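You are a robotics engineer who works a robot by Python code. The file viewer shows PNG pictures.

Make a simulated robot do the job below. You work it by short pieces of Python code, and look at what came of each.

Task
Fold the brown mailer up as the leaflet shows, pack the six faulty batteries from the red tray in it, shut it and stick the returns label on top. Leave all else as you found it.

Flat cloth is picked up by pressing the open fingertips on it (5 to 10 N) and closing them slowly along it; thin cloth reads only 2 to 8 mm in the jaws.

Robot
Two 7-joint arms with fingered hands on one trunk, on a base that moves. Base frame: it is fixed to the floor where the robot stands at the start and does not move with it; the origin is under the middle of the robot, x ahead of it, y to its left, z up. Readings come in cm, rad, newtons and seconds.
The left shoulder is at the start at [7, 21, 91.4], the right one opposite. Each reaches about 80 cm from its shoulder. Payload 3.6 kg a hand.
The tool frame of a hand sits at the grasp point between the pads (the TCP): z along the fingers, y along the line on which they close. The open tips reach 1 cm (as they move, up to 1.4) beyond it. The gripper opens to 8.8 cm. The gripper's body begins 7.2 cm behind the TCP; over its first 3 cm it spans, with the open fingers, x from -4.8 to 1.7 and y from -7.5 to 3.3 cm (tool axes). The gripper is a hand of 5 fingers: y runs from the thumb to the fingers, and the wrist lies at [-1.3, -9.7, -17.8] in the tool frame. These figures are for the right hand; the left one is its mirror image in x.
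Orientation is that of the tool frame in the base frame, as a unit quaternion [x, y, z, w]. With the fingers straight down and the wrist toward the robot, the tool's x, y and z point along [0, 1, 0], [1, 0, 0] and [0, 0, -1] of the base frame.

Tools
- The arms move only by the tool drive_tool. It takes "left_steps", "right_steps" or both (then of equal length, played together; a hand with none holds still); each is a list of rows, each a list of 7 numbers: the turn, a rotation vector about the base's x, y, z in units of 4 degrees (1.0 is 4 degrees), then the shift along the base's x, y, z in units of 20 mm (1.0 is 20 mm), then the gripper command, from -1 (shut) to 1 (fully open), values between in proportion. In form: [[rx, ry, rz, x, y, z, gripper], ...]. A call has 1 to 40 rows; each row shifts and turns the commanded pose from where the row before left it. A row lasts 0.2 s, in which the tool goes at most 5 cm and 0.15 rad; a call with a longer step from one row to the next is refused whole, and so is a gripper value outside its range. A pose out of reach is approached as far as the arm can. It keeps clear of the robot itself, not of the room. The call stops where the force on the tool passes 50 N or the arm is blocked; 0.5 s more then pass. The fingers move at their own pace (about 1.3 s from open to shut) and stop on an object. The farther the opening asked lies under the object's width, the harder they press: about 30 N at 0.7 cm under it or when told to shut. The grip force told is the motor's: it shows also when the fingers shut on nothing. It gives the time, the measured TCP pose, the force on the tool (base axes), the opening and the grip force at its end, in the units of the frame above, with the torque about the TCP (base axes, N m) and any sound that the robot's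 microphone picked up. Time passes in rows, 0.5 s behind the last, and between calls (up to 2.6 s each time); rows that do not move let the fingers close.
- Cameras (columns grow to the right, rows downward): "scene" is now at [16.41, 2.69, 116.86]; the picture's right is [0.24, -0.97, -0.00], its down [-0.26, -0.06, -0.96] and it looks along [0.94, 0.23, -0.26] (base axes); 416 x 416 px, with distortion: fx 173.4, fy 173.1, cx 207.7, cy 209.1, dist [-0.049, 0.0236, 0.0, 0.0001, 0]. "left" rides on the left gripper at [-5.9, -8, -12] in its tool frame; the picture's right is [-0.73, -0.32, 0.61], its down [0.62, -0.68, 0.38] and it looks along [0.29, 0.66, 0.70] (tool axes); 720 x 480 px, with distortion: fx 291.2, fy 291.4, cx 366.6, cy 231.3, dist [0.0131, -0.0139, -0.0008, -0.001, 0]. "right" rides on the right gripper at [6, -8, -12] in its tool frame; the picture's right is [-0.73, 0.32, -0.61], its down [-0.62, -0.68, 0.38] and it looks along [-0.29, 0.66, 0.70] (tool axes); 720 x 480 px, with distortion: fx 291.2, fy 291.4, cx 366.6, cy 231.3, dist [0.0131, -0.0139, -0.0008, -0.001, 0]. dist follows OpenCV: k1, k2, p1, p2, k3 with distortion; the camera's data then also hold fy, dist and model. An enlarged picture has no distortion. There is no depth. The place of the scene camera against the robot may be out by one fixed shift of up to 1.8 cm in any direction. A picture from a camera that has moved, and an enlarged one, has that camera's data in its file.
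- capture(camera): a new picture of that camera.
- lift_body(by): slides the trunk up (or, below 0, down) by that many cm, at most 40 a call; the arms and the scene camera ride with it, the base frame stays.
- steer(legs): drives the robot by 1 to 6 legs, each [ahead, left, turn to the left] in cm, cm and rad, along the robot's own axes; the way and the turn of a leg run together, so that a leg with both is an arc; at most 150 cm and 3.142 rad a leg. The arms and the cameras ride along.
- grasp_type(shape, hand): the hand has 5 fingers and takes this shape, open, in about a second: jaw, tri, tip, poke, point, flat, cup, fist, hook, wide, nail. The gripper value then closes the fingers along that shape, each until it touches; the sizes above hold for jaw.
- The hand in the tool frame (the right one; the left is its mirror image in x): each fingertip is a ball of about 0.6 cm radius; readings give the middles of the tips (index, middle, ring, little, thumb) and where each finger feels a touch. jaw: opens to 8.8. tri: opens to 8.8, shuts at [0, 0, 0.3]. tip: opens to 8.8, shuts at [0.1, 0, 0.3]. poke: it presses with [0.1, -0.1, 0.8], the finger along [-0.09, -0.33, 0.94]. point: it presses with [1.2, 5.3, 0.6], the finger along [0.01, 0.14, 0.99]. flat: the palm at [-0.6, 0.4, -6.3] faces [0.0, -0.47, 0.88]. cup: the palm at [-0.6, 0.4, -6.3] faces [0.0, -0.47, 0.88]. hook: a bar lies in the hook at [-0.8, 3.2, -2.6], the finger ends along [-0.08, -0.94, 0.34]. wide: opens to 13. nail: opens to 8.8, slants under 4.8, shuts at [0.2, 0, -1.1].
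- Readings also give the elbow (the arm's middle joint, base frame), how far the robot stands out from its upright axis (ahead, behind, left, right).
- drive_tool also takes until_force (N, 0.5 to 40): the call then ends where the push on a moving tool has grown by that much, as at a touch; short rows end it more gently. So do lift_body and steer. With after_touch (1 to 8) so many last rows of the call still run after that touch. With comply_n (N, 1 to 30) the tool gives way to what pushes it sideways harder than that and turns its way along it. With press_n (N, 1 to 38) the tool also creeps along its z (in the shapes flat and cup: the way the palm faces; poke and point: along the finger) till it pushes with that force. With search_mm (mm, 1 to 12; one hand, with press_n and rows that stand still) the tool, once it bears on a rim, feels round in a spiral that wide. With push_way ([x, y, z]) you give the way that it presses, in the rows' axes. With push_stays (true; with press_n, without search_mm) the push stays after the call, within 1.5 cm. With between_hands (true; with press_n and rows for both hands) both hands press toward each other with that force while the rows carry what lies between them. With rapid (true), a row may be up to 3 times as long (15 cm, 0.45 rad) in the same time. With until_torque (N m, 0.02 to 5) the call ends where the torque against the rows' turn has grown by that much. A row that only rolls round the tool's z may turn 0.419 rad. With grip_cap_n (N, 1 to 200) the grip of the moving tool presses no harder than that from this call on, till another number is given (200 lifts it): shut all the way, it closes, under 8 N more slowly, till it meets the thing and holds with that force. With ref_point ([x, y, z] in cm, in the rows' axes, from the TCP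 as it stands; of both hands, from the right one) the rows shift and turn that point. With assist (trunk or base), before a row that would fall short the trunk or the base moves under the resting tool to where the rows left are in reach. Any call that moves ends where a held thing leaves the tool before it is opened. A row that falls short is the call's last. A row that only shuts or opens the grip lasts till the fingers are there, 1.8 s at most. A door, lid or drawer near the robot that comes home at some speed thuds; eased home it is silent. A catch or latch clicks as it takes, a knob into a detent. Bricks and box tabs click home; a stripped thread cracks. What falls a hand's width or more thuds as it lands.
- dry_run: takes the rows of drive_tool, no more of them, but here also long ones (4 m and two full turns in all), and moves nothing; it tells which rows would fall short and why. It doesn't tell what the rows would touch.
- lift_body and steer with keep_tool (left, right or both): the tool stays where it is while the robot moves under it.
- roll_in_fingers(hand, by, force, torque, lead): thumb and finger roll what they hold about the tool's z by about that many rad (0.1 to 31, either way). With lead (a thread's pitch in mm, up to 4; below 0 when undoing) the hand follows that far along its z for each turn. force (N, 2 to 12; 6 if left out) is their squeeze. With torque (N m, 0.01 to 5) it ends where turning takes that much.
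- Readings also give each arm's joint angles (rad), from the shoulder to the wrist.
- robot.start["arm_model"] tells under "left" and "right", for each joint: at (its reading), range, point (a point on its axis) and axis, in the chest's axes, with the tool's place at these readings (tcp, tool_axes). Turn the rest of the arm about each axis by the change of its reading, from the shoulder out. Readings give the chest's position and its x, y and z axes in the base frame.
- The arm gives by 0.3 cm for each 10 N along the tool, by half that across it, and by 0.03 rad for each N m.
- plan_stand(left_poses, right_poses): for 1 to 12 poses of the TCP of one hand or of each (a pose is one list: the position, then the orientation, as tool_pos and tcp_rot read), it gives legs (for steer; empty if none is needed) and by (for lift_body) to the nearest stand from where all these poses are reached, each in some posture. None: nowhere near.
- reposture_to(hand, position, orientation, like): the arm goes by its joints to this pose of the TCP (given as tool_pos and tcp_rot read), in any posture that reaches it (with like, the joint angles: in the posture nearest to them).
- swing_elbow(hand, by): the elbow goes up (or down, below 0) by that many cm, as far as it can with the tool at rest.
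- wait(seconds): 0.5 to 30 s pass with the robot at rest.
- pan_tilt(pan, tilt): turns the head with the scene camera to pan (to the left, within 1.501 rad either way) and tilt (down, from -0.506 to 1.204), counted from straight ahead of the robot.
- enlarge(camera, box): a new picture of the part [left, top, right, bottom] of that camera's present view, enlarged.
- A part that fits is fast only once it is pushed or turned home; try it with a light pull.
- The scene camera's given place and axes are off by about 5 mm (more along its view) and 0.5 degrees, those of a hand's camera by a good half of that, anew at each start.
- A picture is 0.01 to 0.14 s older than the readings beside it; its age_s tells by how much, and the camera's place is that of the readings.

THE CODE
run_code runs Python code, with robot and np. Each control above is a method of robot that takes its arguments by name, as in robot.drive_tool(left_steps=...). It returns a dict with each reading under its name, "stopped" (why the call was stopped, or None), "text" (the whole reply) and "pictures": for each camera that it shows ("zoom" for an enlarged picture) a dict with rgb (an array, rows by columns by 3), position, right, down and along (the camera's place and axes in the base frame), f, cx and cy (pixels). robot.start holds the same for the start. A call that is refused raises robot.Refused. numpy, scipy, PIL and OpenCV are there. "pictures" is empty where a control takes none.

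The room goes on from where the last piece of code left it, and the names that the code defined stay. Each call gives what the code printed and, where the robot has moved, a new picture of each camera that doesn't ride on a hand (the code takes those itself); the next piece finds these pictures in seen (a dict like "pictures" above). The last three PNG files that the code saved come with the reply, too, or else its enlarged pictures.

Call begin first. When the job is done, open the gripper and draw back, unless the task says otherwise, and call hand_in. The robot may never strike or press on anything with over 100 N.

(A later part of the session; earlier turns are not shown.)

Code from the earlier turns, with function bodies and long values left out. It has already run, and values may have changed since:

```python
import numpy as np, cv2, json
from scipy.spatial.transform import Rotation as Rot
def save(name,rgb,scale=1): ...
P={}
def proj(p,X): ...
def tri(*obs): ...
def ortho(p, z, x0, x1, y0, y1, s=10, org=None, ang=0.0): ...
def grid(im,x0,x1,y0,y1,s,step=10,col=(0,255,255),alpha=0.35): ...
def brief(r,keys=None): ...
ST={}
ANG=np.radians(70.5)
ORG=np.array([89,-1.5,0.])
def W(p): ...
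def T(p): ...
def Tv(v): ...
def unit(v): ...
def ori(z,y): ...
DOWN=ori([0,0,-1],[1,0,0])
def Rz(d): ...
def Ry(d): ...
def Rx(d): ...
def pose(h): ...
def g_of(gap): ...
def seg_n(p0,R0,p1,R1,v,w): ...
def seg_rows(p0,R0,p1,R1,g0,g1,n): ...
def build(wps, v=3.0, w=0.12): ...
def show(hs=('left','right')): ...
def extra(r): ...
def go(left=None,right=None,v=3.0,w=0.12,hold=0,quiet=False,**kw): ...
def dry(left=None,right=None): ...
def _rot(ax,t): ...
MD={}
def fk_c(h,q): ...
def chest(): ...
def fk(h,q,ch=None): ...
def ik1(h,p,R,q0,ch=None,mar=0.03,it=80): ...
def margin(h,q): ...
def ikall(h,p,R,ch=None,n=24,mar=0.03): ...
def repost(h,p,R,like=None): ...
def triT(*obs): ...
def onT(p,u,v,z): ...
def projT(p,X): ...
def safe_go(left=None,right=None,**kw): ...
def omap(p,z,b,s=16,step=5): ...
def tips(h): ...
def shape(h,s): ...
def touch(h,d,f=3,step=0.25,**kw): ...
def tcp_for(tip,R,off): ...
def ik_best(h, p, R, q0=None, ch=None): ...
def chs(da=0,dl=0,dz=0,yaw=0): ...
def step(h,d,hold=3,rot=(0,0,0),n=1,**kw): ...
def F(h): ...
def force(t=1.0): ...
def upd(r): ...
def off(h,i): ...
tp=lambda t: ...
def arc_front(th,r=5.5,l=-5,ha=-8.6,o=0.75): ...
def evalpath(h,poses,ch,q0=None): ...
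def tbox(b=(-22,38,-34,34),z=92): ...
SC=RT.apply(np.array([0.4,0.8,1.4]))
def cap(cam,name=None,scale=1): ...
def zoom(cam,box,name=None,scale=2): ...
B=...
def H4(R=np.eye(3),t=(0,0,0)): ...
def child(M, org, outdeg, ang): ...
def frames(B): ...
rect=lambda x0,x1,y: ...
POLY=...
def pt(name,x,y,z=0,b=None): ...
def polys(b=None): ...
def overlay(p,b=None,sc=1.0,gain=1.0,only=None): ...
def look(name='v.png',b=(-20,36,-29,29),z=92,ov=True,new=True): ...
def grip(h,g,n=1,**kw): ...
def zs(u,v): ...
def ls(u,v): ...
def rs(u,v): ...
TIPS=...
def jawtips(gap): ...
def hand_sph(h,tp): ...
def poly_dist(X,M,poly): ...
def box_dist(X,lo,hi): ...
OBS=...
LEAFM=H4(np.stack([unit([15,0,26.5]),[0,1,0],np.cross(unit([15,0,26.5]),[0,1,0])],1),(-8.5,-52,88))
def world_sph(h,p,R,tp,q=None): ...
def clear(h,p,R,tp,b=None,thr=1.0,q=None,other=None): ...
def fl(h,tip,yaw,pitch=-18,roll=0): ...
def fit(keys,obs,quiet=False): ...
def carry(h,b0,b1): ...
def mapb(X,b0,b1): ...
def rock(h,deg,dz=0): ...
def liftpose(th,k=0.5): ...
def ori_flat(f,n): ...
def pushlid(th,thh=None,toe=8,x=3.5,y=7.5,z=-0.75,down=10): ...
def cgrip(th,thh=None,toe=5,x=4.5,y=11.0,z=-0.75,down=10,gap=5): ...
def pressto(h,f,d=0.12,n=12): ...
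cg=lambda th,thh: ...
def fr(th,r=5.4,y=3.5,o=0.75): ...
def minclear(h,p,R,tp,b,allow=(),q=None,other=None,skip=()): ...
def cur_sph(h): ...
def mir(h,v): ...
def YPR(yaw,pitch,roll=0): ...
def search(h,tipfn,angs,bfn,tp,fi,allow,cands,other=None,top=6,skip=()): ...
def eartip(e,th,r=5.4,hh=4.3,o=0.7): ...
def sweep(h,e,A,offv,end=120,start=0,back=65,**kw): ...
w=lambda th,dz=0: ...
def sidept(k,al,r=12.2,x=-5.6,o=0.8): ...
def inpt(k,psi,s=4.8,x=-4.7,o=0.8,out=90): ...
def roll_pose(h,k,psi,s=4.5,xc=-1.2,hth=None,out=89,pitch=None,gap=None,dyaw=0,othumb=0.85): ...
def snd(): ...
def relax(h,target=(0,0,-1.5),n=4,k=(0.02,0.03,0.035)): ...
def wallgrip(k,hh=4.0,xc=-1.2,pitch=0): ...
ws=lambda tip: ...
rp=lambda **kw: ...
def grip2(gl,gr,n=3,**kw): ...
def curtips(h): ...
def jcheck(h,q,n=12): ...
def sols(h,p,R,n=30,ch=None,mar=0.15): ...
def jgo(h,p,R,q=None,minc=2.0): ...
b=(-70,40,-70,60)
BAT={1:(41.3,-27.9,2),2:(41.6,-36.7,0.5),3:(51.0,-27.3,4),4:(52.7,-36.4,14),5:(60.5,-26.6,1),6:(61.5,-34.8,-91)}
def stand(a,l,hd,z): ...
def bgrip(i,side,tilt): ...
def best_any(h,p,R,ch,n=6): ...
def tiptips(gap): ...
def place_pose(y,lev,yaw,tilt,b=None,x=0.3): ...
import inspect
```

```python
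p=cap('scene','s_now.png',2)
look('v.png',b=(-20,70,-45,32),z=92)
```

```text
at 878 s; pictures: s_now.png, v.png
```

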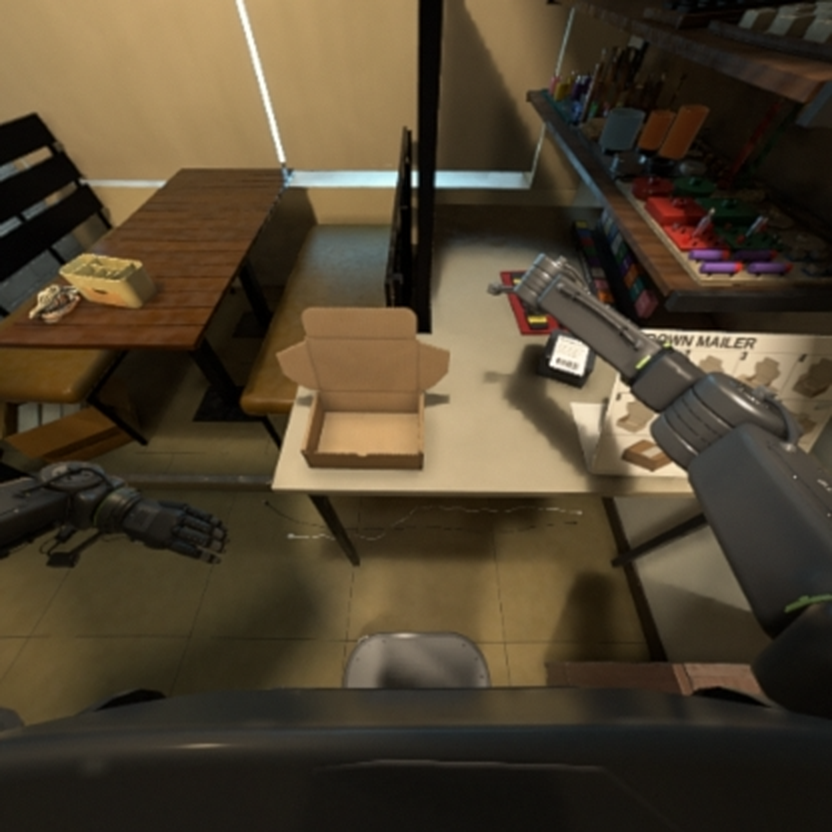

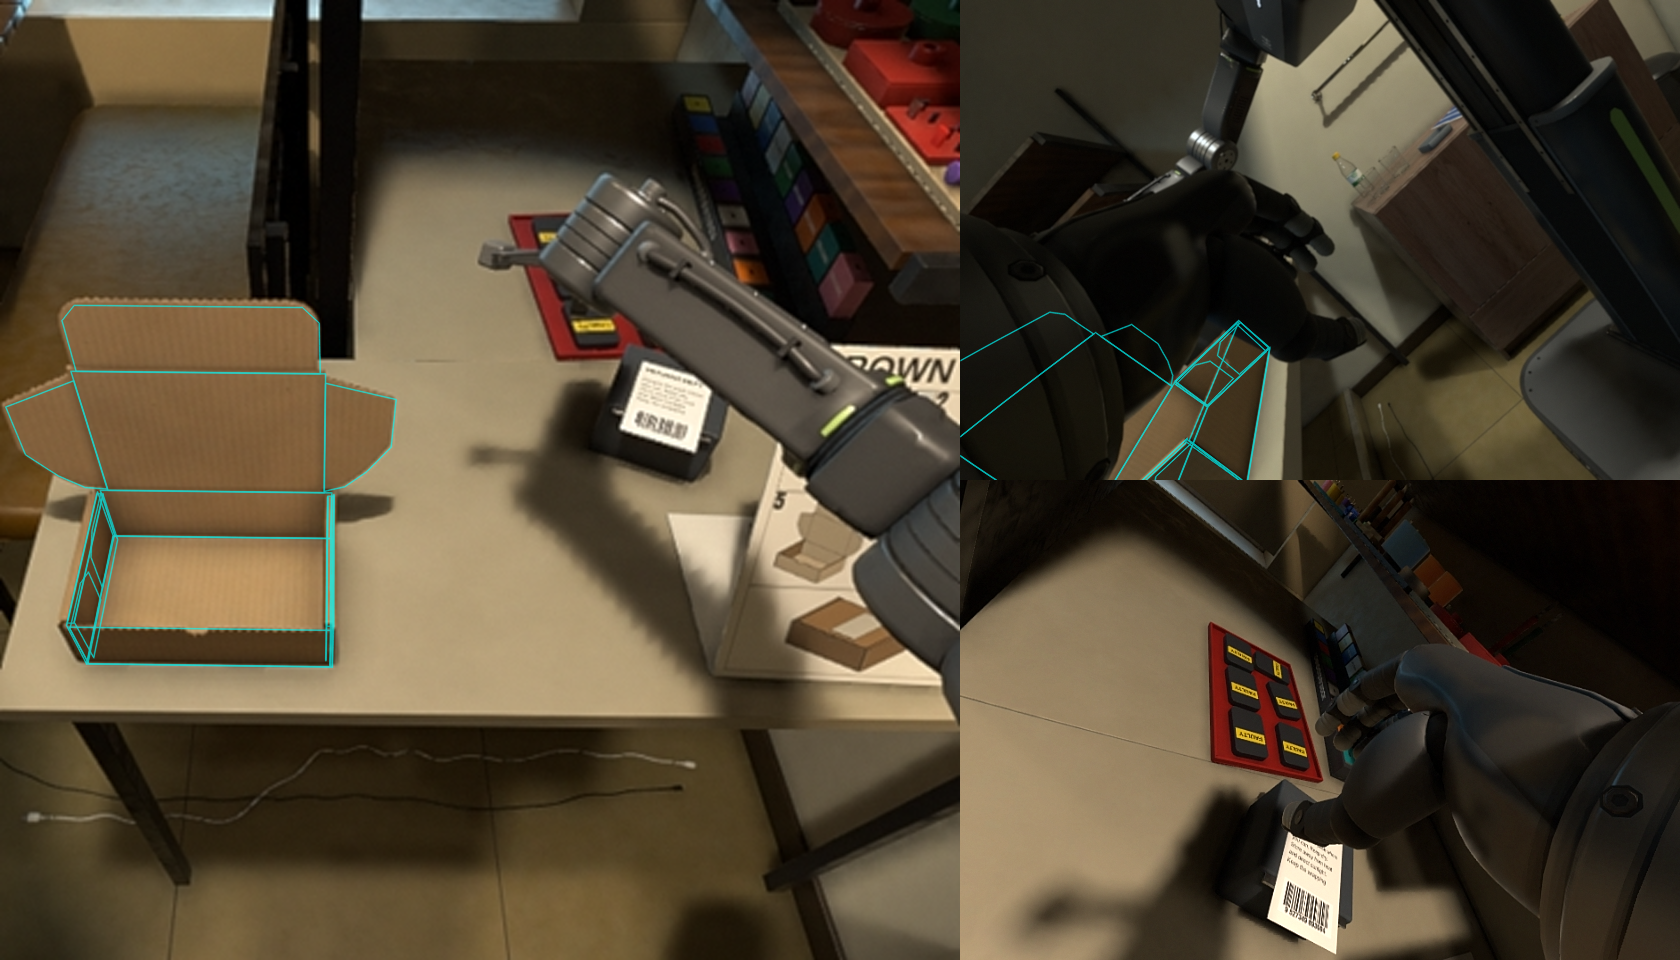

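```python
import time
for h in('right','left'):
    print(h,{k:np.round(v,3).tolist() for k,v in MD[h].items()})
print({k:np.round(v,2).tolist() for k,v in TIPS.items()})
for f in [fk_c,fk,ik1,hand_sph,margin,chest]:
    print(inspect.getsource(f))
print(ST['text'])
t=time.time();print(ik1('right',np.array([10,-10,100.]),YPR(0,-20),ST['right_joint angles'],None),time.time()-t)
```

```text
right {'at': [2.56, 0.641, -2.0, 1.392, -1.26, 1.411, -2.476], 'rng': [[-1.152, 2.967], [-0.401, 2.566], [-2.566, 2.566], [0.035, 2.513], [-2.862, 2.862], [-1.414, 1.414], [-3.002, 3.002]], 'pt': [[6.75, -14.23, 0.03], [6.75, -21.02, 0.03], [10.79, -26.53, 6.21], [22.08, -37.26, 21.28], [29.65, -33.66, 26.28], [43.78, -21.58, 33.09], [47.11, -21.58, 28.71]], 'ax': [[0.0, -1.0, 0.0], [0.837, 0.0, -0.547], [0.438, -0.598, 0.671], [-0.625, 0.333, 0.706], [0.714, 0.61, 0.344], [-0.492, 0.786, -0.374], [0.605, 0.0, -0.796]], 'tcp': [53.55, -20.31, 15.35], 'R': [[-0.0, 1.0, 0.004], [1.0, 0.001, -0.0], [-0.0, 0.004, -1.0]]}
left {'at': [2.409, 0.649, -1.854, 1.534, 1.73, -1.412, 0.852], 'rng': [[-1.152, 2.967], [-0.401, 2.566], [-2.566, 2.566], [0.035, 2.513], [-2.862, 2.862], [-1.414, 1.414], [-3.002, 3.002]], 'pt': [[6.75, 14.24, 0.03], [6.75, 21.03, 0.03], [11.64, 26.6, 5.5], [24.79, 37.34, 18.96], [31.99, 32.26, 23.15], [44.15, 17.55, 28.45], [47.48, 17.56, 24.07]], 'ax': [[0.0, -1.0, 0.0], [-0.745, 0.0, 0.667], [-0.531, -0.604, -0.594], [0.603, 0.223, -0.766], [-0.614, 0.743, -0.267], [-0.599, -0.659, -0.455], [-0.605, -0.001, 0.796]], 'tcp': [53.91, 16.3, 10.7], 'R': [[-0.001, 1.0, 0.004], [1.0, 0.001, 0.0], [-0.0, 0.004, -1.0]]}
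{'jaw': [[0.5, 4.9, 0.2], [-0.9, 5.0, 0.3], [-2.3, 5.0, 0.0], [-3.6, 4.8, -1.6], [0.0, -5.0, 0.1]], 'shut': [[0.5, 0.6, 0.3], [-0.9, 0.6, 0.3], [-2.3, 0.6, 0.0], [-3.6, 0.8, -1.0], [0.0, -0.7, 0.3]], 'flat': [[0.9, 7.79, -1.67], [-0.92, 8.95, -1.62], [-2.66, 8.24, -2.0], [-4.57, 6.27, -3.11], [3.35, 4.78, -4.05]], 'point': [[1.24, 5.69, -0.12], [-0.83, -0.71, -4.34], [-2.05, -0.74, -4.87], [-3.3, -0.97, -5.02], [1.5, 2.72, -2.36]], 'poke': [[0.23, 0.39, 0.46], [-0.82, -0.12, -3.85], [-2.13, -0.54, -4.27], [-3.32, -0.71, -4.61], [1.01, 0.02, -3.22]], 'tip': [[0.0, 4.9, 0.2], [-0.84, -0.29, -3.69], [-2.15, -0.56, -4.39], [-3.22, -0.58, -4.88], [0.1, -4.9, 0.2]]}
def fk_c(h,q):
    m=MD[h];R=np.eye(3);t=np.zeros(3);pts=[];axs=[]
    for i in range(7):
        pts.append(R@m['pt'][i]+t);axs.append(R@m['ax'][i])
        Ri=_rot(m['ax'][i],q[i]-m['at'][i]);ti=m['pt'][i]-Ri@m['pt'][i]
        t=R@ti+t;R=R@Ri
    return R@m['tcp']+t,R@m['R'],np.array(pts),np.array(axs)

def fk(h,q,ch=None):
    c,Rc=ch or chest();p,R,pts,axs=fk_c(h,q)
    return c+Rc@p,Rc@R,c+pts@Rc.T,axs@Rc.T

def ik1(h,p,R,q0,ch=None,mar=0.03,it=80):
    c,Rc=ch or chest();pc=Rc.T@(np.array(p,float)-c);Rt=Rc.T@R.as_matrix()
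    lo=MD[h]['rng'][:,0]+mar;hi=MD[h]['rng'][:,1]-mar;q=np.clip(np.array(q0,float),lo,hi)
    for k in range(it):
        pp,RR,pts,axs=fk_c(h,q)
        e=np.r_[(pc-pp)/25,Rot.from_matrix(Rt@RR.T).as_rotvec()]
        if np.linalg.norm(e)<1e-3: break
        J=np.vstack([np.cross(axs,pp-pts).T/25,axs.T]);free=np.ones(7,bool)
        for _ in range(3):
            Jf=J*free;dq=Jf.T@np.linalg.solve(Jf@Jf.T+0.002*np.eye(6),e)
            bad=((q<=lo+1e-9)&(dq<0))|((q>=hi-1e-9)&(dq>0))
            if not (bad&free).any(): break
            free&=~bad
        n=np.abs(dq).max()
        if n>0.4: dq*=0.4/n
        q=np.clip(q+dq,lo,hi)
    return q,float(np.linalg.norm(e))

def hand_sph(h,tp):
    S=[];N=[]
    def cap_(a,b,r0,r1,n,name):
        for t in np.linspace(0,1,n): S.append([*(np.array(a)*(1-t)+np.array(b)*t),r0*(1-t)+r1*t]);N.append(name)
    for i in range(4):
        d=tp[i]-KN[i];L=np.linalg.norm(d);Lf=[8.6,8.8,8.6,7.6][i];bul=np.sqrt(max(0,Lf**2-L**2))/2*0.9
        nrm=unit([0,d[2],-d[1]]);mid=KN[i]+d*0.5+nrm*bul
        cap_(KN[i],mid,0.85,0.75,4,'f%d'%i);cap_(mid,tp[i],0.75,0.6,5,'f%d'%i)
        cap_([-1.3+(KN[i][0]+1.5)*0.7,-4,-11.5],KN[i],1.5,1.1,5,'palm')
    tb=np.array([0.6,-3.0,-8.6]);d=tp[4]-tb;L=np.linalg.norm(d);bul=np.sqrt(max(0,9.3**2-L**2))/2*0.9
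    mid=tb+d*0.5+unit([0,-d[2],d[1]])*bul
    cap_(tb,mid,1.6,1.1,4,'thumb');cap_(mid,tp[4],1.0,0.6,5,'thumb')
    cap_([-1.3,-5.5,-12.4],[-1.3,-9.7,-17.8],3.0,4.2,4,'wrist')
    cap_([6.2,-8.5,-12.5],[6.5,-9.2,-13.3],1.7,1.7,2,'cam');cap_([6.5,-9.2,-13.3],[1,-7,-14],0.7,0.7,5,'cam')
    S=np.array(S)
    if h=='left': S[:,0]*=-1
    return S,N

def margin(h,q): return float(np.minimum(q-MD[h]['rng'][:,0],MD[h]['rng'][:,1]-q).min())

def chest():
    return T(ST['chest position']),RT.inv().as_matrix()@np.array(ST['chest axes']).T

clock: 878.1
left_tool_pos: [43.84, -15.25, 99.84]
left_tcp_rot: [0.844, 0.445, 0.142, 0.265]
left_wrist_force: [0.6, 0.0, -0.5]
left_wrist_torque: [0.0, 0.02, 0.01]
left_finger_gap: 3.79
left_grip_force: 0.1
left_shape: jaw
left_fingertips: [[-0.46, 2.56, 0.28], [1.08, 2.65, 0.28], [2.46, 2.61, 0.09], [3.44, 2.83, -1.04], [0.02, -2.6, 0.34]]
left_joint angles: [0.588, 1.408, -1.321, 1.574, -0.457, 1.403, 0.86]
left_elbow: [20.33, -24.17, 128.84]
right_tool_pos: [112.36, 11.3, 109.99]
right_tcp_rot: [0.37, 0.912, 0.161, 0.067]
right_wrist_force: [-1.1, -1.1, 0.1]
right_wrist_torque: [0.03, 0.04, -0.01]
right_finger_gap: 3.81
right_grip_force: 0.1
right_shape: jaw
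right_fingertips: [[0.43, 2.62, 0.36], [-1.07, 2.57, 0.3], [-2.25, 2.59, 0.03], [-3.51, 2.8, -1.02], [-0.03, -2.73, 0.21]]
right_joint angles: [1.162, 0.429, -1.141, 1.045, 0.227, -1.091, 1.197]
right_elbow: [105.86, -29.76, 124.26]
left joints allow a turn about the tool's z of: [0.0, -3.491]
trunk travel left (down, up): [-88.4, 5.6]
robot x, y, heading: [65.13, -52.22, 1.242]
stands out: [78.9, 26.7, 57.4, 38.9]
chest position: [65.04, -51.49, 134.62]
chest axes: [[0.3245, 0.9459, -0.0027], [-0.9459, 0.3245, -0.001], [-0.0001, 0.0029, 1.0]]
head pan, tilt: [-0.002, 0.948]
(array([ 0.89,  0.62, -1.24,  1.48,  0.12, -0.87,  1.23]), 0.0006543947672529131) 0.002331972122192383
at 878 s; pictures: none, as the robot has not moved
```

```python
OBS['dock']=([36,-62,88],[100,-44.5,98])
def arm_sph(h,q,ch=None):
    pts=fk(h,q,ch)[2];t=np.linspace(0,1,8)[:,None]
    X=np.vstack([pts[5]*(1-t)+pts[3]*t,pts[3]*(1-t)+pts[1]*t]);r=np.r_[np.linspace(4.2,5.5,8),np.full(8,6.0)]
    return X,r
def armclear(h,q,ch=None,b=None):
    X,r=arm_sph(h,q,ch);Fm=frames(b or B);best=(99,'')
    D={k:poly_dist(X,Fm[k],POLY[k])-r for k in ('lid','tuck','fL','fR','front','back') if k in POLY}
    for k,(lo,hi) in OBS.items(): D[k]=box_dist(X,lo,hi)-r
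    D['leaflet']=poly_dist(X,LEAFM,rect(0,31,21.5))-r-1
    for k,d in D.items():
        if d.min()<best[0]: best=(round(float(d.min()),1),k+str(d.argmin()))
    return best
def selfmotion(h,p,R,q0,ch=None,n=10):
    q,e=ik1(h,p,R,q0,ch,mar=0.0)
    if e>3e-3: return []
    out=[q]
    for sg in(1,-1):
        qq=q.copy();prev=None
        for k in range(n):
            pp,RR,pts,axs=fk_c(h,qq);J=np.vstack([np.cross(axs,pp-pts).T/25,axs.T]);nv=np.linalg.svd(J)[2][-1]
            if prev is None: nv=nv*sg
            elif nv@prev<0: nv=-nv
            prev=nv;qq,e=ik1(h,p,R,qq+0.22*nv,ch,mar=0.0,it=10)
            if e>3e-3: break
            out.append(qq.copy())
    return out
def bestq(h,p,R,ch,seeds,b=None):
    best=(-9,None,None,None)
    for q0 in seeds:
        for q in selfmotion(h,p,R,q0,ch):
            m=margin(h,q);c=armclear(h,q,ch,b);s=min(m*10,c[0])
            if s>best[0]: best=(round(s,1),round(m,2),c,np.round(q,2))
    return best
SEEDS=[[1.2,0.6,-1.0,1.0,1.5,-0.8,-1.0],[1.0,1.2,-0.3,0.8,0.5,-0.8,-1.2]]
t=time.time()
for st in [(-21,-17,-45,120),(-21,-20,-45,122),(-21,-20,-55,122),(-20,-18,-35,120),(-21,-20,-45,128)]:
    ch=stand(*st);print(st)
    for i in(1,2,4,5,6):
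        for tilt in ((15,) if i<3 else (25,)):
            if i==6: p,R=np.array([61.5,-34.8,89.5]),YPR(-1,-20)
            else: p,R=bgrip(i,-1,tilt)
            print('  ',i,tilt,bestq('left',p,R,ch,SEEDS))
    for yw in(-90,0,90):
        p,R=place_pose(4,0,yw,0);print('   place',yw,bestq('left',p,R,ch,SEEDS+[[0.5,1.4,-1.3,1.6,-0.4,1.2,0.8]]))
print(time.time()-t)
```

```text
(-21, -17, -45, 120)
   1 15 (2.0, 0.75, (2.0, 'partition5'), array([ 0.89,  1.31, -1.18,  1.76,  1.33, -0.65, -0.38]))
   2 15 (3.3, 0.56, (3.3, 'partition8'), array([ 0.85,  1.  , -0.97,  1.58,  1.18, -0.85, -0.38]))
   4 25 (4.9, 0.49, (5.0, 'partition8'), array([ 1.57,  0.88, -2.08,  1.23,  1.27, -0.41, -0.  ]))
   5 25 (4.7, 0.55, (4.7, 'partition6'), array([ 0.97,  0.86, -0.77,  0.73,  1.55, -0.86, -1.37]))
   6 25 (6.1, 0.61, (7.9, 'shelf1'), array([ 1.41,  0.64, -1.96,  0.82,  0.64, -0.8 ,  1.65]))
   place -90 (0.3, 0.03, (1.6, 'fL0'), array([ 0.85,  2.53, -2.53,  1.88, -0.09,  0.92,  0.16]))
   place 0 (-9, None, None, None)
   place 90 (-9, None, None, None)
(-21, -20, -45, 122)
   1 15 (3.2, 0.75, (3.2, 'tuck11'), array([ 0.47,  1.32, -0.77,  1.76,  1.34, -0.65, -0.5 ]))
   2 15 (4.5, 0.57, (4.5, 'fR11'), array([ 0.66,  1.03, -0.8 ,  1.61,  1.17, -0.84, -0.46]))
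   4 25 (6.2, 0.63, (6.2, 'fR11'), array([ 0.79,  0.89, -0.82,  1.26,  0.93, -0.78, -0.41]))
   5 25 (5.7, 0.57, (5.9, 'partition6'), array([ 0.91,  0.9 , -0.76,  0.72,  1.64, -0.84, -1.46]))
   6 25 (6.2, 0.62, (7.8, 'shelf1'), array([ 1.35,  0.73, -1.91,  0.89,  0.55, -0.79,  1.7 ]))
   place -90 (0.0, 0.0, (1.6, 'fL0'), array([ 1.  ,  2.54, -2.56,  1.71, -0.2 ,  1.  ,  0.23]))
   place 0 (-9, None, None, None)
   place 90 (0.0, 0.0, (-0.0, 'tuck3'), array([ 0.49,  2.1 , -2.57,  2.44, -0.16, -0.99, -2.58]))
(-21, -20, -55, 122)
   1 15 (3.1, 0.66, (3.1, 'partition5'), array([ 1.07,  1.65, -1.61,  1.85,  1.48, -0.36, -0.46]))
   2 15 (5.1, 0.52, (5.1, 'fR11'), array([ 0.07,  1.1 , -0.16,  1.74,  1.14, -0.89, -0.49]))
   4 25 (6.0, 0.6, (6.2, 'partition8'), array([ 0.37,  1.05, -0.36,  1.42,  0.91, -0.81, -0.4 ]))
   5 25 (5.3, 0.55, (5.3, 'partition6'), array([ 0.45,  1.09, -0.26,  0.91,  1.58, -0.87, -1.41]))
   6 25 (5.7, 0.57, (7.6, 'shelf1'), array([ 1.39,  1.03, -1.99,  1.12,  0.49, -0.83,  1.83]))
   place -90 (-9, None, None, None)
   place 0 (-9, None, None, None)
   place 90 (-3.5, 0.19, (-3.5, 'tuck3'), array([-0.88,  1.6 , -1.64,  2.32, -0.42, -1.14, -1.76]))
(-20, -18, -35, 120)
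   1 15 (1.8, 0.28, (1.8, 'partition6'), array([ 1.77,  0.98, -2.28,  1.68,  1.55, -0.33, -0.3 ]))
   2 15 (3.3, 0.62, (3.3, 'fR12'), array([ 1.12,  0.8 , -1.3 ,  1.48,  1.24, -0.79, -0.38]))
   4 25 (5.7, 0.57, (5.8, 'partition8'), array([ 1.52,  0.63, -2.  ,  1.09,  1.37, -0.43, -0.14]))
   5 25 (4.7, 0.47, (5.7, 'fR12'), array([ 1.33,  0.63, -1.64,  0.51,  2.25, -0.71, -1.56]))
   6 25 (5.3, 0.53, (5.7, 'disp4'), array([ 1.17,  0.33, -1.18,  0.56,  0.21, -0.82,  1.26]))
   place -90 (1.6, 0.24, (1.6, 'fL0'), array([ 0.51,  2.28, -2.32,  1.96,  0.21,  0.87, -0.08]))
   place 0 (-9, None, None, None)
   place 90 (-9, None, None, None)
(-21, -20, -45, 128)
   1 15 (4.2, 0.81, (4.2, 'partition5'), array([ 0.33,  1.19, -0.7 ,  1.64,  1.28, -0.6 , -0.58]))
   2 15 (6.3, 0.63, (6.8, 'fR10'), array([ 0.51,  0.91, -0.69,  1.49,  1.11, -0.79, -0.57]))
   4 25 (7.9, 0.79, (7.9, 'partition8'), array([ 0.77,  0.83, -0.91,  1.11,  0.95, -0.62, -0.44]))
   5 25 (3.2, 0.32, (10.7, 'partition6'), array([ 0.9 ,  0.67, -0.29,  0.36,  1.35, -0.88, -1.78]))
   6 25 (5.8, 0.58, (7.0, 'shelf2'), array([ 1.19,  0.59, -1.86,  0.62,  0.5 , -0.66,  1.74]))
   place -90 (-4.4, 0.04, (-4.4, 'tuck3'), array([-1.04,  1.52, -1.43,  1.59,  1.13,  1.37, -0.67]))
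   place 0 (-9, None, None, None)
   place 90 (-3.0, 0.0, (-3.0, 'tuck3'), array([ 0.44,  1.71, -2.57,  2.29, -0.12, -1.08, -2.28]))
2.644902229309082
at 878 s; pictures: none, as the robot has not moved
```

```python
t=time.time()
def handclear(h,p,R,tp=None,b=None):
    tp=tiptips(6.8) if tp is None else tp
    return minclear(h,p,R,tp,b or B,skip=('desk','table'))
for st in [(-22,-10,45,122),(-22,-6,45,122),(-22,-10,55,124),(-22,-4,55,124)]:
    ch=stand(*st);print(st)
    for i in(1,2,3,4,5,6):
        for tilt in ((15,) if i<4 else (15,25)):
            if i==6: p,R=np.array([61.5,-34.8,89.5]),YPR(-1,-tilt)
            else: p,R=bgrip(i,1,tilt)
            print('  ',i,tilt,bestq('right',p,R,ch,SEEDS),handclear('right',p,R))
    for yw in(0,90):
      for y in(-4,4):
        p,R=place_pose(y,0,yw,10);print('   place',yw,y,bestq('right',p,R,ch,SEEDS+[[0.5,1.4,-1.3,1.6,-0.4,1.2,0.8]]),minclear('right',p,R,tiptips(6.8),B,skip=('base','table')))
print(time.time()-t)
```

```text
(-22, -10, 45, 122)
   1 15 (-6.0, 0.12, (-6.0, 'shelf8'), array([ 0.93,  1.83, -1.65,  1.55,  2.74, -0.62, -2.  ])) (2.03, 'disp/cam')
   2 15 (-5.9, 0.0, (-5.9, 'leaflet10'), array([ 2.52,  2.26, -2.16,  1.33,  1.64, -1.41, -1.69])) (1.45, 'dock/wrist')
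   3 15 (-3.6, 0.0, (-3.6, 'leaflet12'), array([ 0.05,  1.03,  0.45,  0.98,  1.5 , -1.41, -1.71])) (3.77, 'shelf/wrist')
   4 15 (-9, None, None, None) (0.27, 'dock/cam')
   4 25 (-3.3, 0.0, (-3.3, 'shelf8'), array([ 0.75,  1.28, -1.35,  0.23,  2.86, -1.41, -2.54])) (-1.49, 'dock/cam')
   5 15 (-9, None, None, None) (3.8, 'shelf/wrist')
   5 25 (-9, None, None, None) (4.64, 'shelf/wrist')
   6 15 (4.3, 0.5, (4.3, 'disp5'), array([ 0.91,  0.51,  1.55,  1.  , -0.2 , -0.91, -0.96])) (4.81, 'dock/palm')
   6 25 (1.6, 0.57, (1.6, 'disp4'), array([ 0.82,  0.44,  1.56,  1.09,  0.09, -0.85, -1.11])) (4.83, 'dock/palm')
   place 0 -4 (-9, None, None, None) (0.89, 'r2R/palm')
   place 0 4 (-9, None, None, None) (2.0, 'front/thumb')
   place 90 -4 (-1.8, 0.0, (-1.8, 'disp8'), array([ 0.23,  0.45, -0.83,  2.33,  0.48, -1.41,  0.37])) (-0.63, 'fR/wrist')
   place 90 4 (-3.2, 0.32, (-3.2, 'fR2'), array([ 0.92,  0.48, -1.43,  2.06,  0.65, -1.1 ,  0.85])) (-0.63, 'lid/wrist')
(-22, -6, 45, 122)
   1 15 (-6.0, 0.05, (-6.0, 'shelf8'), array([ 1.01,  1.86, -1.75,  1.46,  2.81, -0.72, -2.11])) (2.03, 'disp/cam')
   2 15 (-5.9, 0.2, (-5.9, 'leaflet10'), array([ 2.12,  2.09, -2.19,  1.18,  2.07, -1.22, -1.89])) (1.45, 'dock/wrist')
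   3 15 (-1.6, 0.0, (-1.6, 'leaflet11'), array([ 0.01,  1.1 ,  0.43,  0.85,  1.62, -1.41, -1.82])) (3.77, 'shelf/wrist')
   4 15 (-9, None, None, None) (0.27, 'dock/cam')
   4 25 (-9, None, None, None) (-1.49, 'dock/cam')
   5 15 (-9, None, None, None) (3.8, 'shelf/wrist')
   5 25 (-9, None, None, None) (4.64, 'shelf/wrist')
   6 15 (5.0, 0.51, (5.0, 'disp5'), array([ 0.89,  0.63,  1.6 ,  0.89, -0.18, -0.91, -1.02])) (4.81, 'dock/palm')
   6 25 (2.3, 0.56, (2.3, 'disp4'), array([ 0.81,  0.55,  1.63,  0.99,  0.11, -0.86, -1.18])) (4.83, 'dock/palm')
   place 0 -4 (-9, None, None, None) (0.89, 'r2R/palm')
   place 0 4 (-9, None, None, None) (2.0, 'front/thumb')
   place 90 -4 (-1.5, 0.0, (-1.5, 'fR1'), array([ 0.08,  0.52, -0.74,  2.44,  0.48, -1.41,  0.32])) (-0.63, 'fR/wrist')
   place 90 4 (-3.3, 0.3, (-3.3, 'lid1'), array([ 0.87,  0.58, -1.43,  2.2 ,  0.6 , -1.12,  0.88])) (-0.63, 'lid/wrist')
(-22, -10, 55, 124)
   1 15 (-5.5, 0.01, (-5.5, 'leaflet11'), array([ 2.48,  2.47, -2.04,  1.5 ,  1.52, -1.4 , -1.59])) (2.03, 'disp/cam')
   2 15 (-6.0, 0.27, (-6.0, 'shelf8'), array([ 1.61,  2.13, -2.18,  1.23,  2.59, -0.95, -2.13])) (1.45, 'dock/wrist')
   3 15 (-1.6, 0.0, (-1.6, 'leaflet11'), array([ 2.81,  2.16, -2.29,  0.93,  1.54, -1.41, -1.81])) (3.77, 'shelf/wrist')
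   4 15 (-9, None, None, None) (0.27, 'dock/cam')
   4 25 (-9, None, None, None) (-1.49, 'dock/cam')
   5 15 (-9, None, None, None) (3.8, 'shelf/wrist')
   5 25 (-9, None, None, None) (4.64, 'shelf/wrist')
   6 15 (5.1, 0.51, (6.4, 'shelf1'), array([ 0.87,  0.72,  1.87,  0.96, -0.22, -0.9 , -1.16])) (4.81, 'dock/palm')
   6 25 (4.2, 0.54, (4.2, 'disp4'), array([ 0.83,  0.65,  1.94,  1.04,  0.06, -0.88, -1.38])) (4.83, 'dock/palm')
   place 0 -4 (-9, None, None, None) (0.89, 'r2R/palm')
   place 0 4 (-9, None, None, None) (2.0, 'front/thumb')
   place 90 -4 (-1.0, 0.0, (-1.0, 'fR1'), array([-0.13,  0.38, -0.5 ,  2.4 ,  0.38, -1.41,  0.19])) (-0.63, 'fR/wrist')
   place 90 4 (-3.0, 0.0, (-3.0, 'fR3'), array([ 0.15,  0.29, -0.63,  2.15,  0.39, -1.41,  0.26])) (-0.63, 'lid/wrist')
(-22, -4, 55, 124)
   1 15 (-4.3, 0.0, (-4.3, 'leaflet10'), array([ 2.37,  2.43, -1.98,  1.33,  1.64, -1.41, -1.76])) (2.03, 'disp/cam')
   2 15 (-4.7, 0.03, (-4.7, 'leaflet10'), array([ 2.14,  2.27, -2.01,  0.95,  1.97, -1.38, -2.06])) (1.45, 'dock/wrist')
   3 15 (-9, None, None, None) (3.77, 'shelf/wrist')
   4 15 (-9, None, None, None) (0.27, 'dock/cam')
   4 25 (-9, None, None, None) (-1.49, 'dock/cam')
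   5 15 (-9, None, None, None) (3.8, 'shelf/wrist')
   5 25 (-9, None, None, None) (4.64, 'shelf/wrist')
   6 15 (5.5, 0.55, (6.2, 'shelf1'), array([ 0.75,  0.91,  2.01,  0.71, -0.23, -0.86, -1.2 ])) (4.81, 'dock/palm')
   6 25 (4.8, 0.51, (4.8, 'disp4'), array([ 0.71,  0.83,  2.05,  0.82,  0.07, -0.86, -1.42])) (4.83, 'dock/palm')
   place 0 -4 (0.2, 0.02, (6.6, 'front1'), array([-0.73, -0.35, -0.65,  2.39,  1.96,  1.39, -1.99])) (0.89, 'r2R/palm')
   place 0 4 (-9, None, None, None) (2.0, 'front/thumb')
   place 90 -4 (-9, None, None, None) (-0.63, 'fR/wrist')
   place 90 4 (-2.7, 0.0, (-2.7, 'fR3'), array([-0.04,  0.38, -0.55,  2.34,  0.38, -1.41,  0.23])) (-0.63, 'lid/wrist')
3.254492998123169
at 878 s; pictures: none, as the robot has not moved
```

```python
for uv in [(770,885),(750,735),(830,955),(185,882),(683,788),(693,765)]:
    print(uv,onT(P['z'],uv[0]*P['z']['rgb'].shape[1]/960,uv[1]*P['z']['rgb'].shape[0]/960,0))
upd(robot.pan_tilt(pan=-1.2,tilt=0.7));pa=cap('scene','a.png',2)
upd(robot.pan_tilt(pan=-1.0,tilt=0.0));pb=cap('scene','b.png',2)
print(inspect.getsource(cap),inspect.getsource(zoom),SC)
```

```text
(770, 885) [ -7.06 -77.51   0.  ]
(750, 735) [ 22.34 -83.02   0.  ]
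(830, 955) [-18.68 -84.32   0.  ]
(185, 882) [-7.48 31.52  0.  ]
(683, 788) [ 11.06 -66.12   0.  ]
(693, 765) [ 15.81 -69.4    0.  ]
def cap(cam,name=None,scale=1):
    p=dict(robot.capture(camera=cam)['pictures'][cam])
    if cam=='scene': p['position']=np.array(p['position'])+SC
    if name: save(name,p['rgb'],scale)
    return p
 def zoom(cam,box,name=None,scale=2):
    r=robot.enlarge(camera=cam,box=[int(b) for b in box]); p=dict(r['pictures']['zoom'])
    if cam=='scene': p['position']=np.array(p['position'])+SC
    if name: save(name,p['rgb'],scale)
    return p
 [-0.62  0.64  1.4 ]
at 881 s; pictures: scene, a.png, b.png
```

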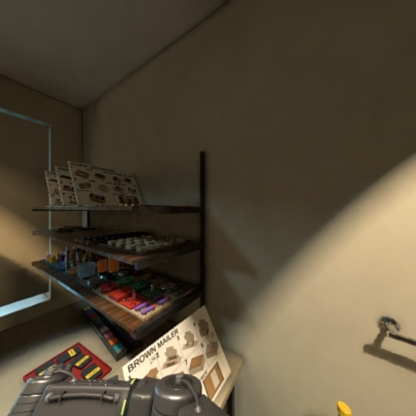

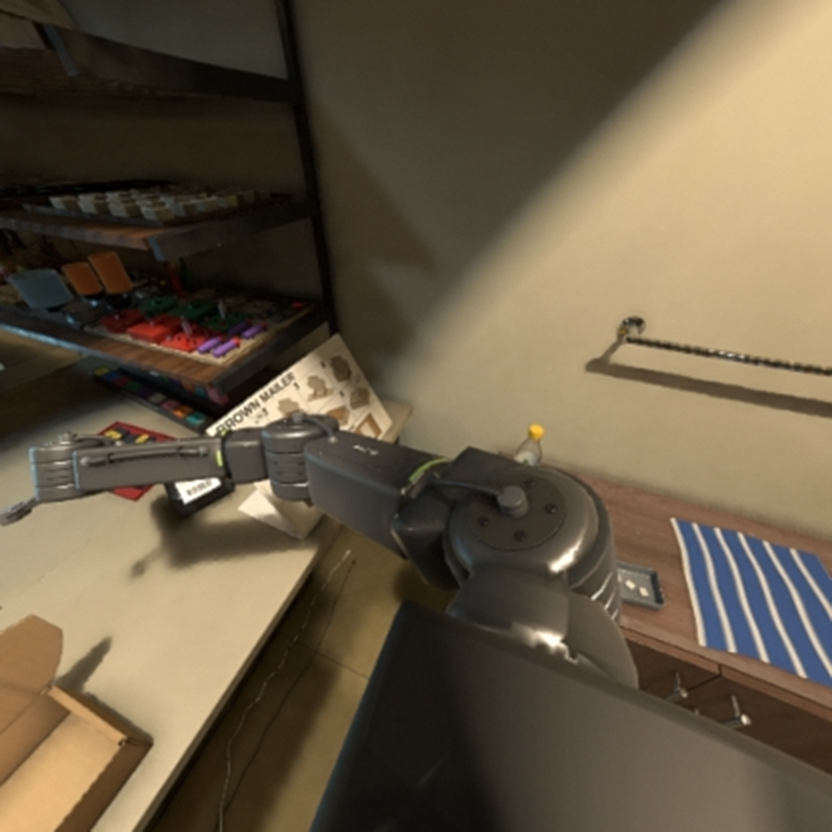

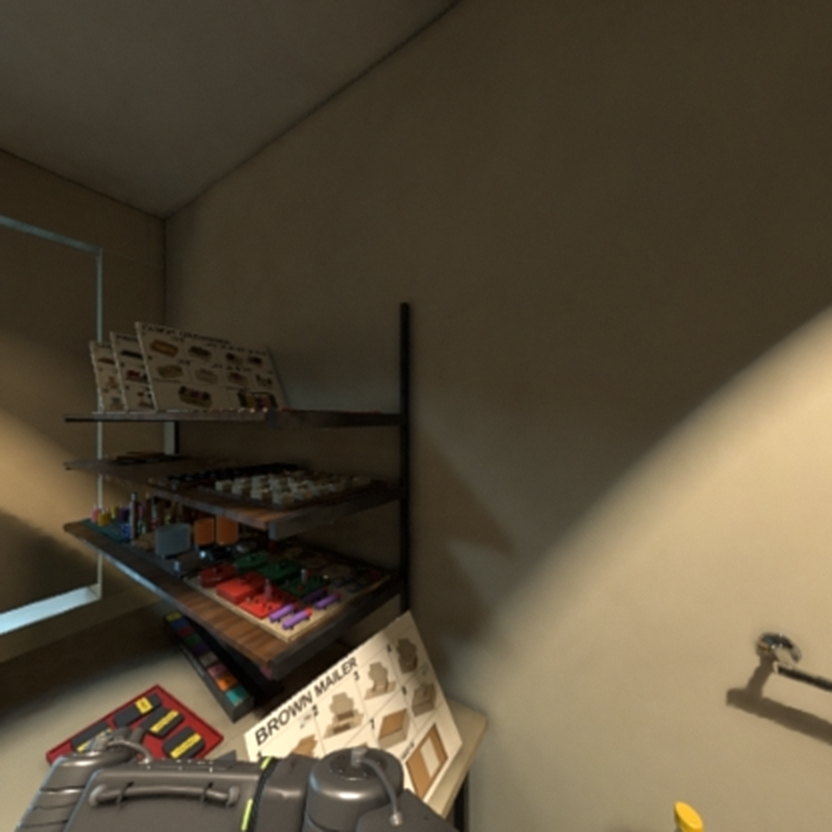

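```python
OBS['wall']=([-200,-100,0],[200,-81,250]);OBS['cabinet']=([-200,-100,0],[-42,-41,90]);OBS['bottle']=([-70,-85,80],[-42,-55,112])
upd(robot.pan_tilt(pan=0.0,tilt=0.8))
PICK=(-21,-19.5,-45);PLACE=(-53,12.5,-45)
for qR in [np.array([0.6,0.2,0.0,2.2,0.2,-0.5,1.2]),np.array([0.7,0.25,-0.3,2.15,0.2,-0.6,1.2])]:
    p,R,pts,_=fk('right',qR);print('tcp',p,'z',R[:,2],'y',R[:,1],'elbow',pts[3],'wrist',pts[5])
    print(jcheck('right',qR))
    for st in[(*PICK,120),(*PLACE,128)]:
        ch=stand(*st);p,R,pts,_=fk('right',qR,ch);print('   ',st,p,pts[3],armclear('right',qR,ch),minclear('right',p,Rot.from_matrix(R),jawtips(3.8),B))
for cz in(128,134,138):
  ch=stand(*PLACE,cz);print(cz)
  for y in(-4.5,4.5):
    for tilt in(10,22):
      p,R=place_pose(y,0,-90,tilt,x=-0.3);print(' place',y,tilt,bestq('left',p,R,ch,SEEDS),minclear('left',p,R,tiptips(6.8),B,skip=('base','table')))
  p,R=np.array([-3,17,122]),YPR(-90,0)
  print(' carry',bestq('left',p,Ry(-15)*R,ch,SEEDS))
```

```text
tcp [ -1.46 -12.13 150.51] z [0.69 0.65 0.3 ] y [ 0.32 -0.66  0.68] elbow [-28.72 -20.99 111.48] wrist [-16.09 -17.9  137.69]
(9, '')
    (-21, -19.5, -45, 120) [  3.66 -70.41 136.02] [-21.65 -57.2   96.9 ] (7.0, 'table8') (1.92, 'shelf/thumb')
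    (-53, 12.5, -45, 128) [-28.34 -38.41 144.02] [-53.65 -25.2  104.9 ] (15.7, 'cabinet8') (9, '')
tcp [ -0.57   0.12 147.31] z [0.59 0.81 0.06] y [ 0.49 -0.42  0.76] elbow [-26.68 -21.63 113.54] wrist [-15.02 -10.72 138.07]
(8.38, 'tuck/thumb')
    (-21, -19.5, -45, 120) [ 13.03 -62.47 132.83] [-20.69 -59.1   98.97] (7.6, 'shelf0') (-1.27, 'shelf/thumb')
    (-53, 12.5, -45, 128) [-18.97 -30.47 140.83] [-52.69 -27.1  106.97] (15.9, 'cabinet8') (9, '')
128
 place -4.5 10 (5.4, 0.54, (6.3, 'lid0'), array([-0.58,  1.62, -0.21,  1.98,  1.31, -0.18, -0.37])) (1.18, 'r2R/f0')
 place -4.5 22 (4.3, 0.43, (6.9, 'front0'), array([-0.71,  1.69, -0.2 ,  2.08, -0.27, -0.29,  1.09])) (1.18, 'r2R/f0')
 place 4.5 10 (5.1, 0.57, (5.1, 'fL0'), array([ 1.16,  1.78, -2.  ,  1.93,  2.28, -0.24, -1.5 ])) (0.59, 'r2L/thumb')
 place 4.5 22 (4.8, 0.48, (7.2, 'front0'), array([ 1.17,  1.81, -2.08,  2.04, -0.34, -0.03,  0.95])) (0.59, 'r2L/thumb')
 carry (2.1, 0.21, (23.5, 'tuck0'), array([ 1.21,  2.1 , -0.9 ,  2.31,  2.07, -1.03, -0.61]))
134
 place -4.5 10 (6.3, 0.7, (6.3, 'lid0'), array([ 0.38,  1.44, -1.23,  1.82,  1.28, -0.15, -0.46])) (1.18, 'r2R/f0')
 place -4.5 22 (6.0, 0.6, (6.9, 'front0'), array([ 0.1 ,  1.43, -1.01,  1.91, -0.12, -0.25,  0.76])) (1.18, 'r2R/f0')
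 place 4.5 10 (5.1, 0.74, (5.1, 'fL0'), array([ 0.05,  1.6 , -1.1 ,  1.77,  0.39,  0.17,  0.43])) (0.59, 'r2L/thumb')
 place 4.5 22 (6.4, 0.64, (7.2, 'front0'), array([-0.1 ,  1.61, -1.04,  1.87, -1.42, -0.28,  2.1 ])) (0.59, 'r2L/thumb')
 carry (1.4, 0.14, (23.5, 'tuck0'), array([ 1.07,  2.16, -1.05,  2.37,  2.  , -0.77, -0.69]))
138
 place -4.5 10 (6.3, 0.82, (6.3, 'lid0'), array([ 0.41,  1.34, -1.32,  1.69,  1.42, -0.09, -0.62])) (1.18, 'r2R/f0')
 place -4.5 22 (6.9, 0.73, (6.9, 'front0'), array([-0.09,  1.27, -0.79,  1.78,  0.02, -0.2 ,  0.5 ])) (1.18, 'r2R/f0')
 place 4.5 10 (5.1, 0.87, (5.1, 'fL0'), array([ 0.47,  1.48, -1.57,  1.64,  0.53,  0.2 ,  0.26])) (0.59, 'r2L/thumb')
 place 4.5 22 (7.2, 0.78, (7.2, 'front0'), array([ 0.45,  1.49, -1.63,  1.74,  1.64,  0.31, -0.98])) (0.59, 'r2L/thumb')
 carry (1.2, 0.12, (23.5, 'tuck0'), array([ 2.17,  2.12, -1.9 ,  2.39,  1.6 , -1.24, -0.56]))
at 883 s; pictures: scene
```

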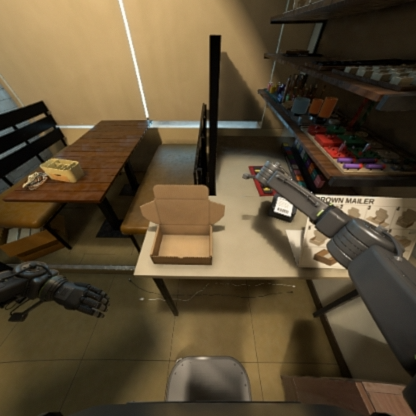

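```python
best=[]
for q1 in(0.8,1.0,1.2):
  for q5 in np.arange(-2,2.1,0.5):
    for q6 in(-1.0,-0.6,-0.2,0.2):
      for q7 in(0.6,1.2,1.8):
        q=np.array([q1,0.2,0.1,2.2,q5,q6,q7]);ch=stand(*PICK,120);p,R,pts,_=fk('right',q,ch)
        X,r,N=world_sph('right',p,Rot.from_matrix(R),jawtips(3.8))
        pc=fk_c('right',q)[0]
        if pc[1]>-20: continue
        best.append((max((X[:,0]+r).max(),(-X[:,1]+r).max()-85)+1.5*np.abs(q-ST['right_joint angles'])[4:].sum(),q,p))
best.sort(key=lambda x:x[0])
for s,q,p in best[:5]: print(round(s,1),q,p,fk_c('right',q)[0],jcheck('right',q))
upd(robot.pan_tilt(pan=1.5,tilt=0.75));pa=cap('scene','a.png',2)
pl=cap('left','b.png')
```

```text
-12.3 [ 1.2  0.2  0.1  2.2  0.5 -0.2  1.2] [-16.46 -55.19 160.31] [ 28.44 -22.03  40.31] (9, '')
-12.2 [ 1.2  0.2  0.1  2.2  0.  -0.2  1.2] [-16.67 -57.62 160.81] [ 30.02 -23.89  40.81] (9, '')
-11.7 [1.2 0.2 0.1 2.2 0.  0.2 1.2] [-20.72 -51.11 158.65] [ 22.55 -22.16  38.65] (9, '')
-11.7 [1.2 0.2 0.1 2.2 0.5 0.2 1.2] [-23.24 -51.52 158.33] [ 21.05 -24.23  38.33] (9, '')
-11.5 [ 1.2  0.2  0.1  2.2  1.  -0.2  1.2] [-17.46 -52.99 159.66] [ 26.19 -21.18  39.66] (9, '')
at 885 s; pictures: scene, a.png, b.png
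```

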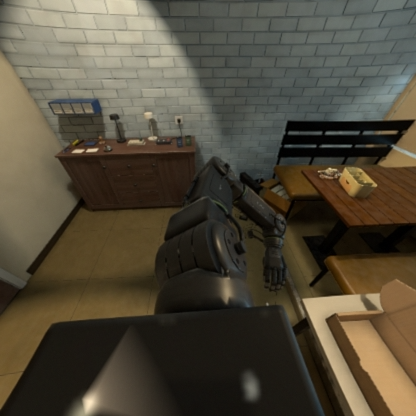

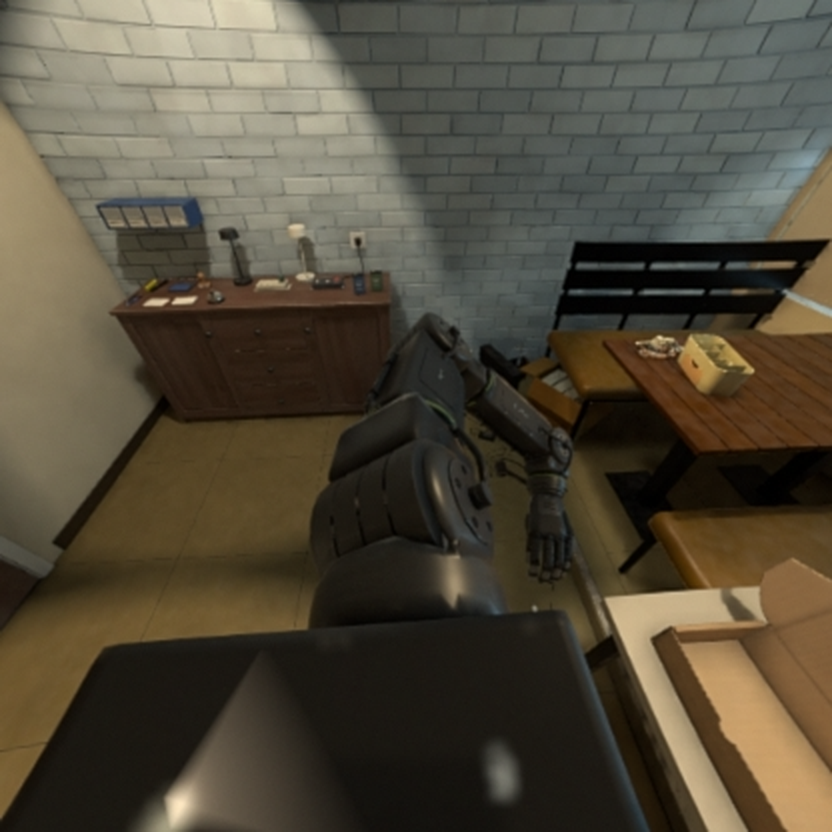

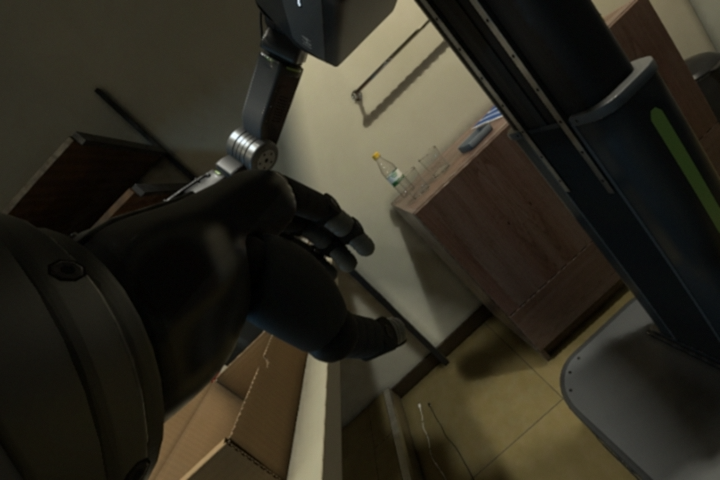

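```python
upd(robot.pan_tilt(pan=0.3,tilt=0.8))
def jq(h,q,minc=2.0):
    p,R,_,_=fk(h,q);return jgo(h,p,Rot.from_matrix(R),np.array(q),minc)
qR=np.array([1.1,0.2,0.1,2.2,0.3,-0.2,1.2])
try:
    jq('right',qR)
except robot.Refused as e:
    print('refused',e)
    q0=np.array(ST['right_joint angles']);jq('right',(q0+qR)/2);jq('right',qR)
shape('left','tri');print(ST['left_fingertips'])
grip('left',g_of(5.4));print(ST['left_fingertips'],ST['left_finger_gap'])
PLACE=(-58,17.5,-45)
p,R=np.array([-2,15,121]),Ry(-15)*YPR(-90,0)
print(bestq('left',p,R,stand(*PLACE,135),SEEDS))
print(bestq('left',*place_pose(4.5,0,-90,15,x=-0.3),stand(*PLACE,135),SEEDS))
print(bestq('left',*place_pose(-4.5,0,-90,15,x=-0.3),stand(*PLACE,135),SEEDS))
```

```text
jgo [ 1.1  0.2  0.1  2.2  0.3 -0.2  1.2] clear (9, '')
right: p[-21.46 -16.23 172.63] z[0.21 0.62 0.76] y[-0.21 -0.73  0.65] F[-0.64  0.3   0.5 ] gap 3.81 gf 0.1 elbow[-20.2  -21.07 123.68]
   q [1.091, 0.197, 0.099, 2.213, 0.281, -0.204, 1.21]
[[-0.66, 4.81, 0.3], [0.83, 5.0, 0.41], [2.12, -0.6, -4.25], [3.09, -0.72, -4.7], [0.04, -5.05, 0.06]]
  >> left joints allow a turn about the tool's z of: [0.0, -3.491]
left: p[-27.97  38.04  99.82] z[-0.15 -0.56 -0.82] y[-0.21 -0.79  0.57] F[-0.82 -0.08  0.  ] gap 5.47 gf 0.0 elbow[-43.89  56.64 128.6 ]
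[[-0.72, 3.38, 0.28], [0.85, 3.36, 0.37], [2.16, -0.63, -4.66], [3.05, -0.72, -5.21], [-0.04, -3.26, 0.24]] 5.47
(3.5, 0.35, (22.1, 'tuck0'), array([ 0.18,  2.18, -0.47,  2.16,  2.26, -0.4 , -0.81]))
(6.6, 0.75, (6.6, 'fL0'), array([-0.04,  1.41, -0.78,  1.64,  2.11, -0.17, -1.41]))
(7.8, 0.88, (7.8, 'lid0'), array([ 0.47,  1.26, -1.18,  1.64,  1.21, -0.25, -0.47]))
at 891 s; pictures: scene
```

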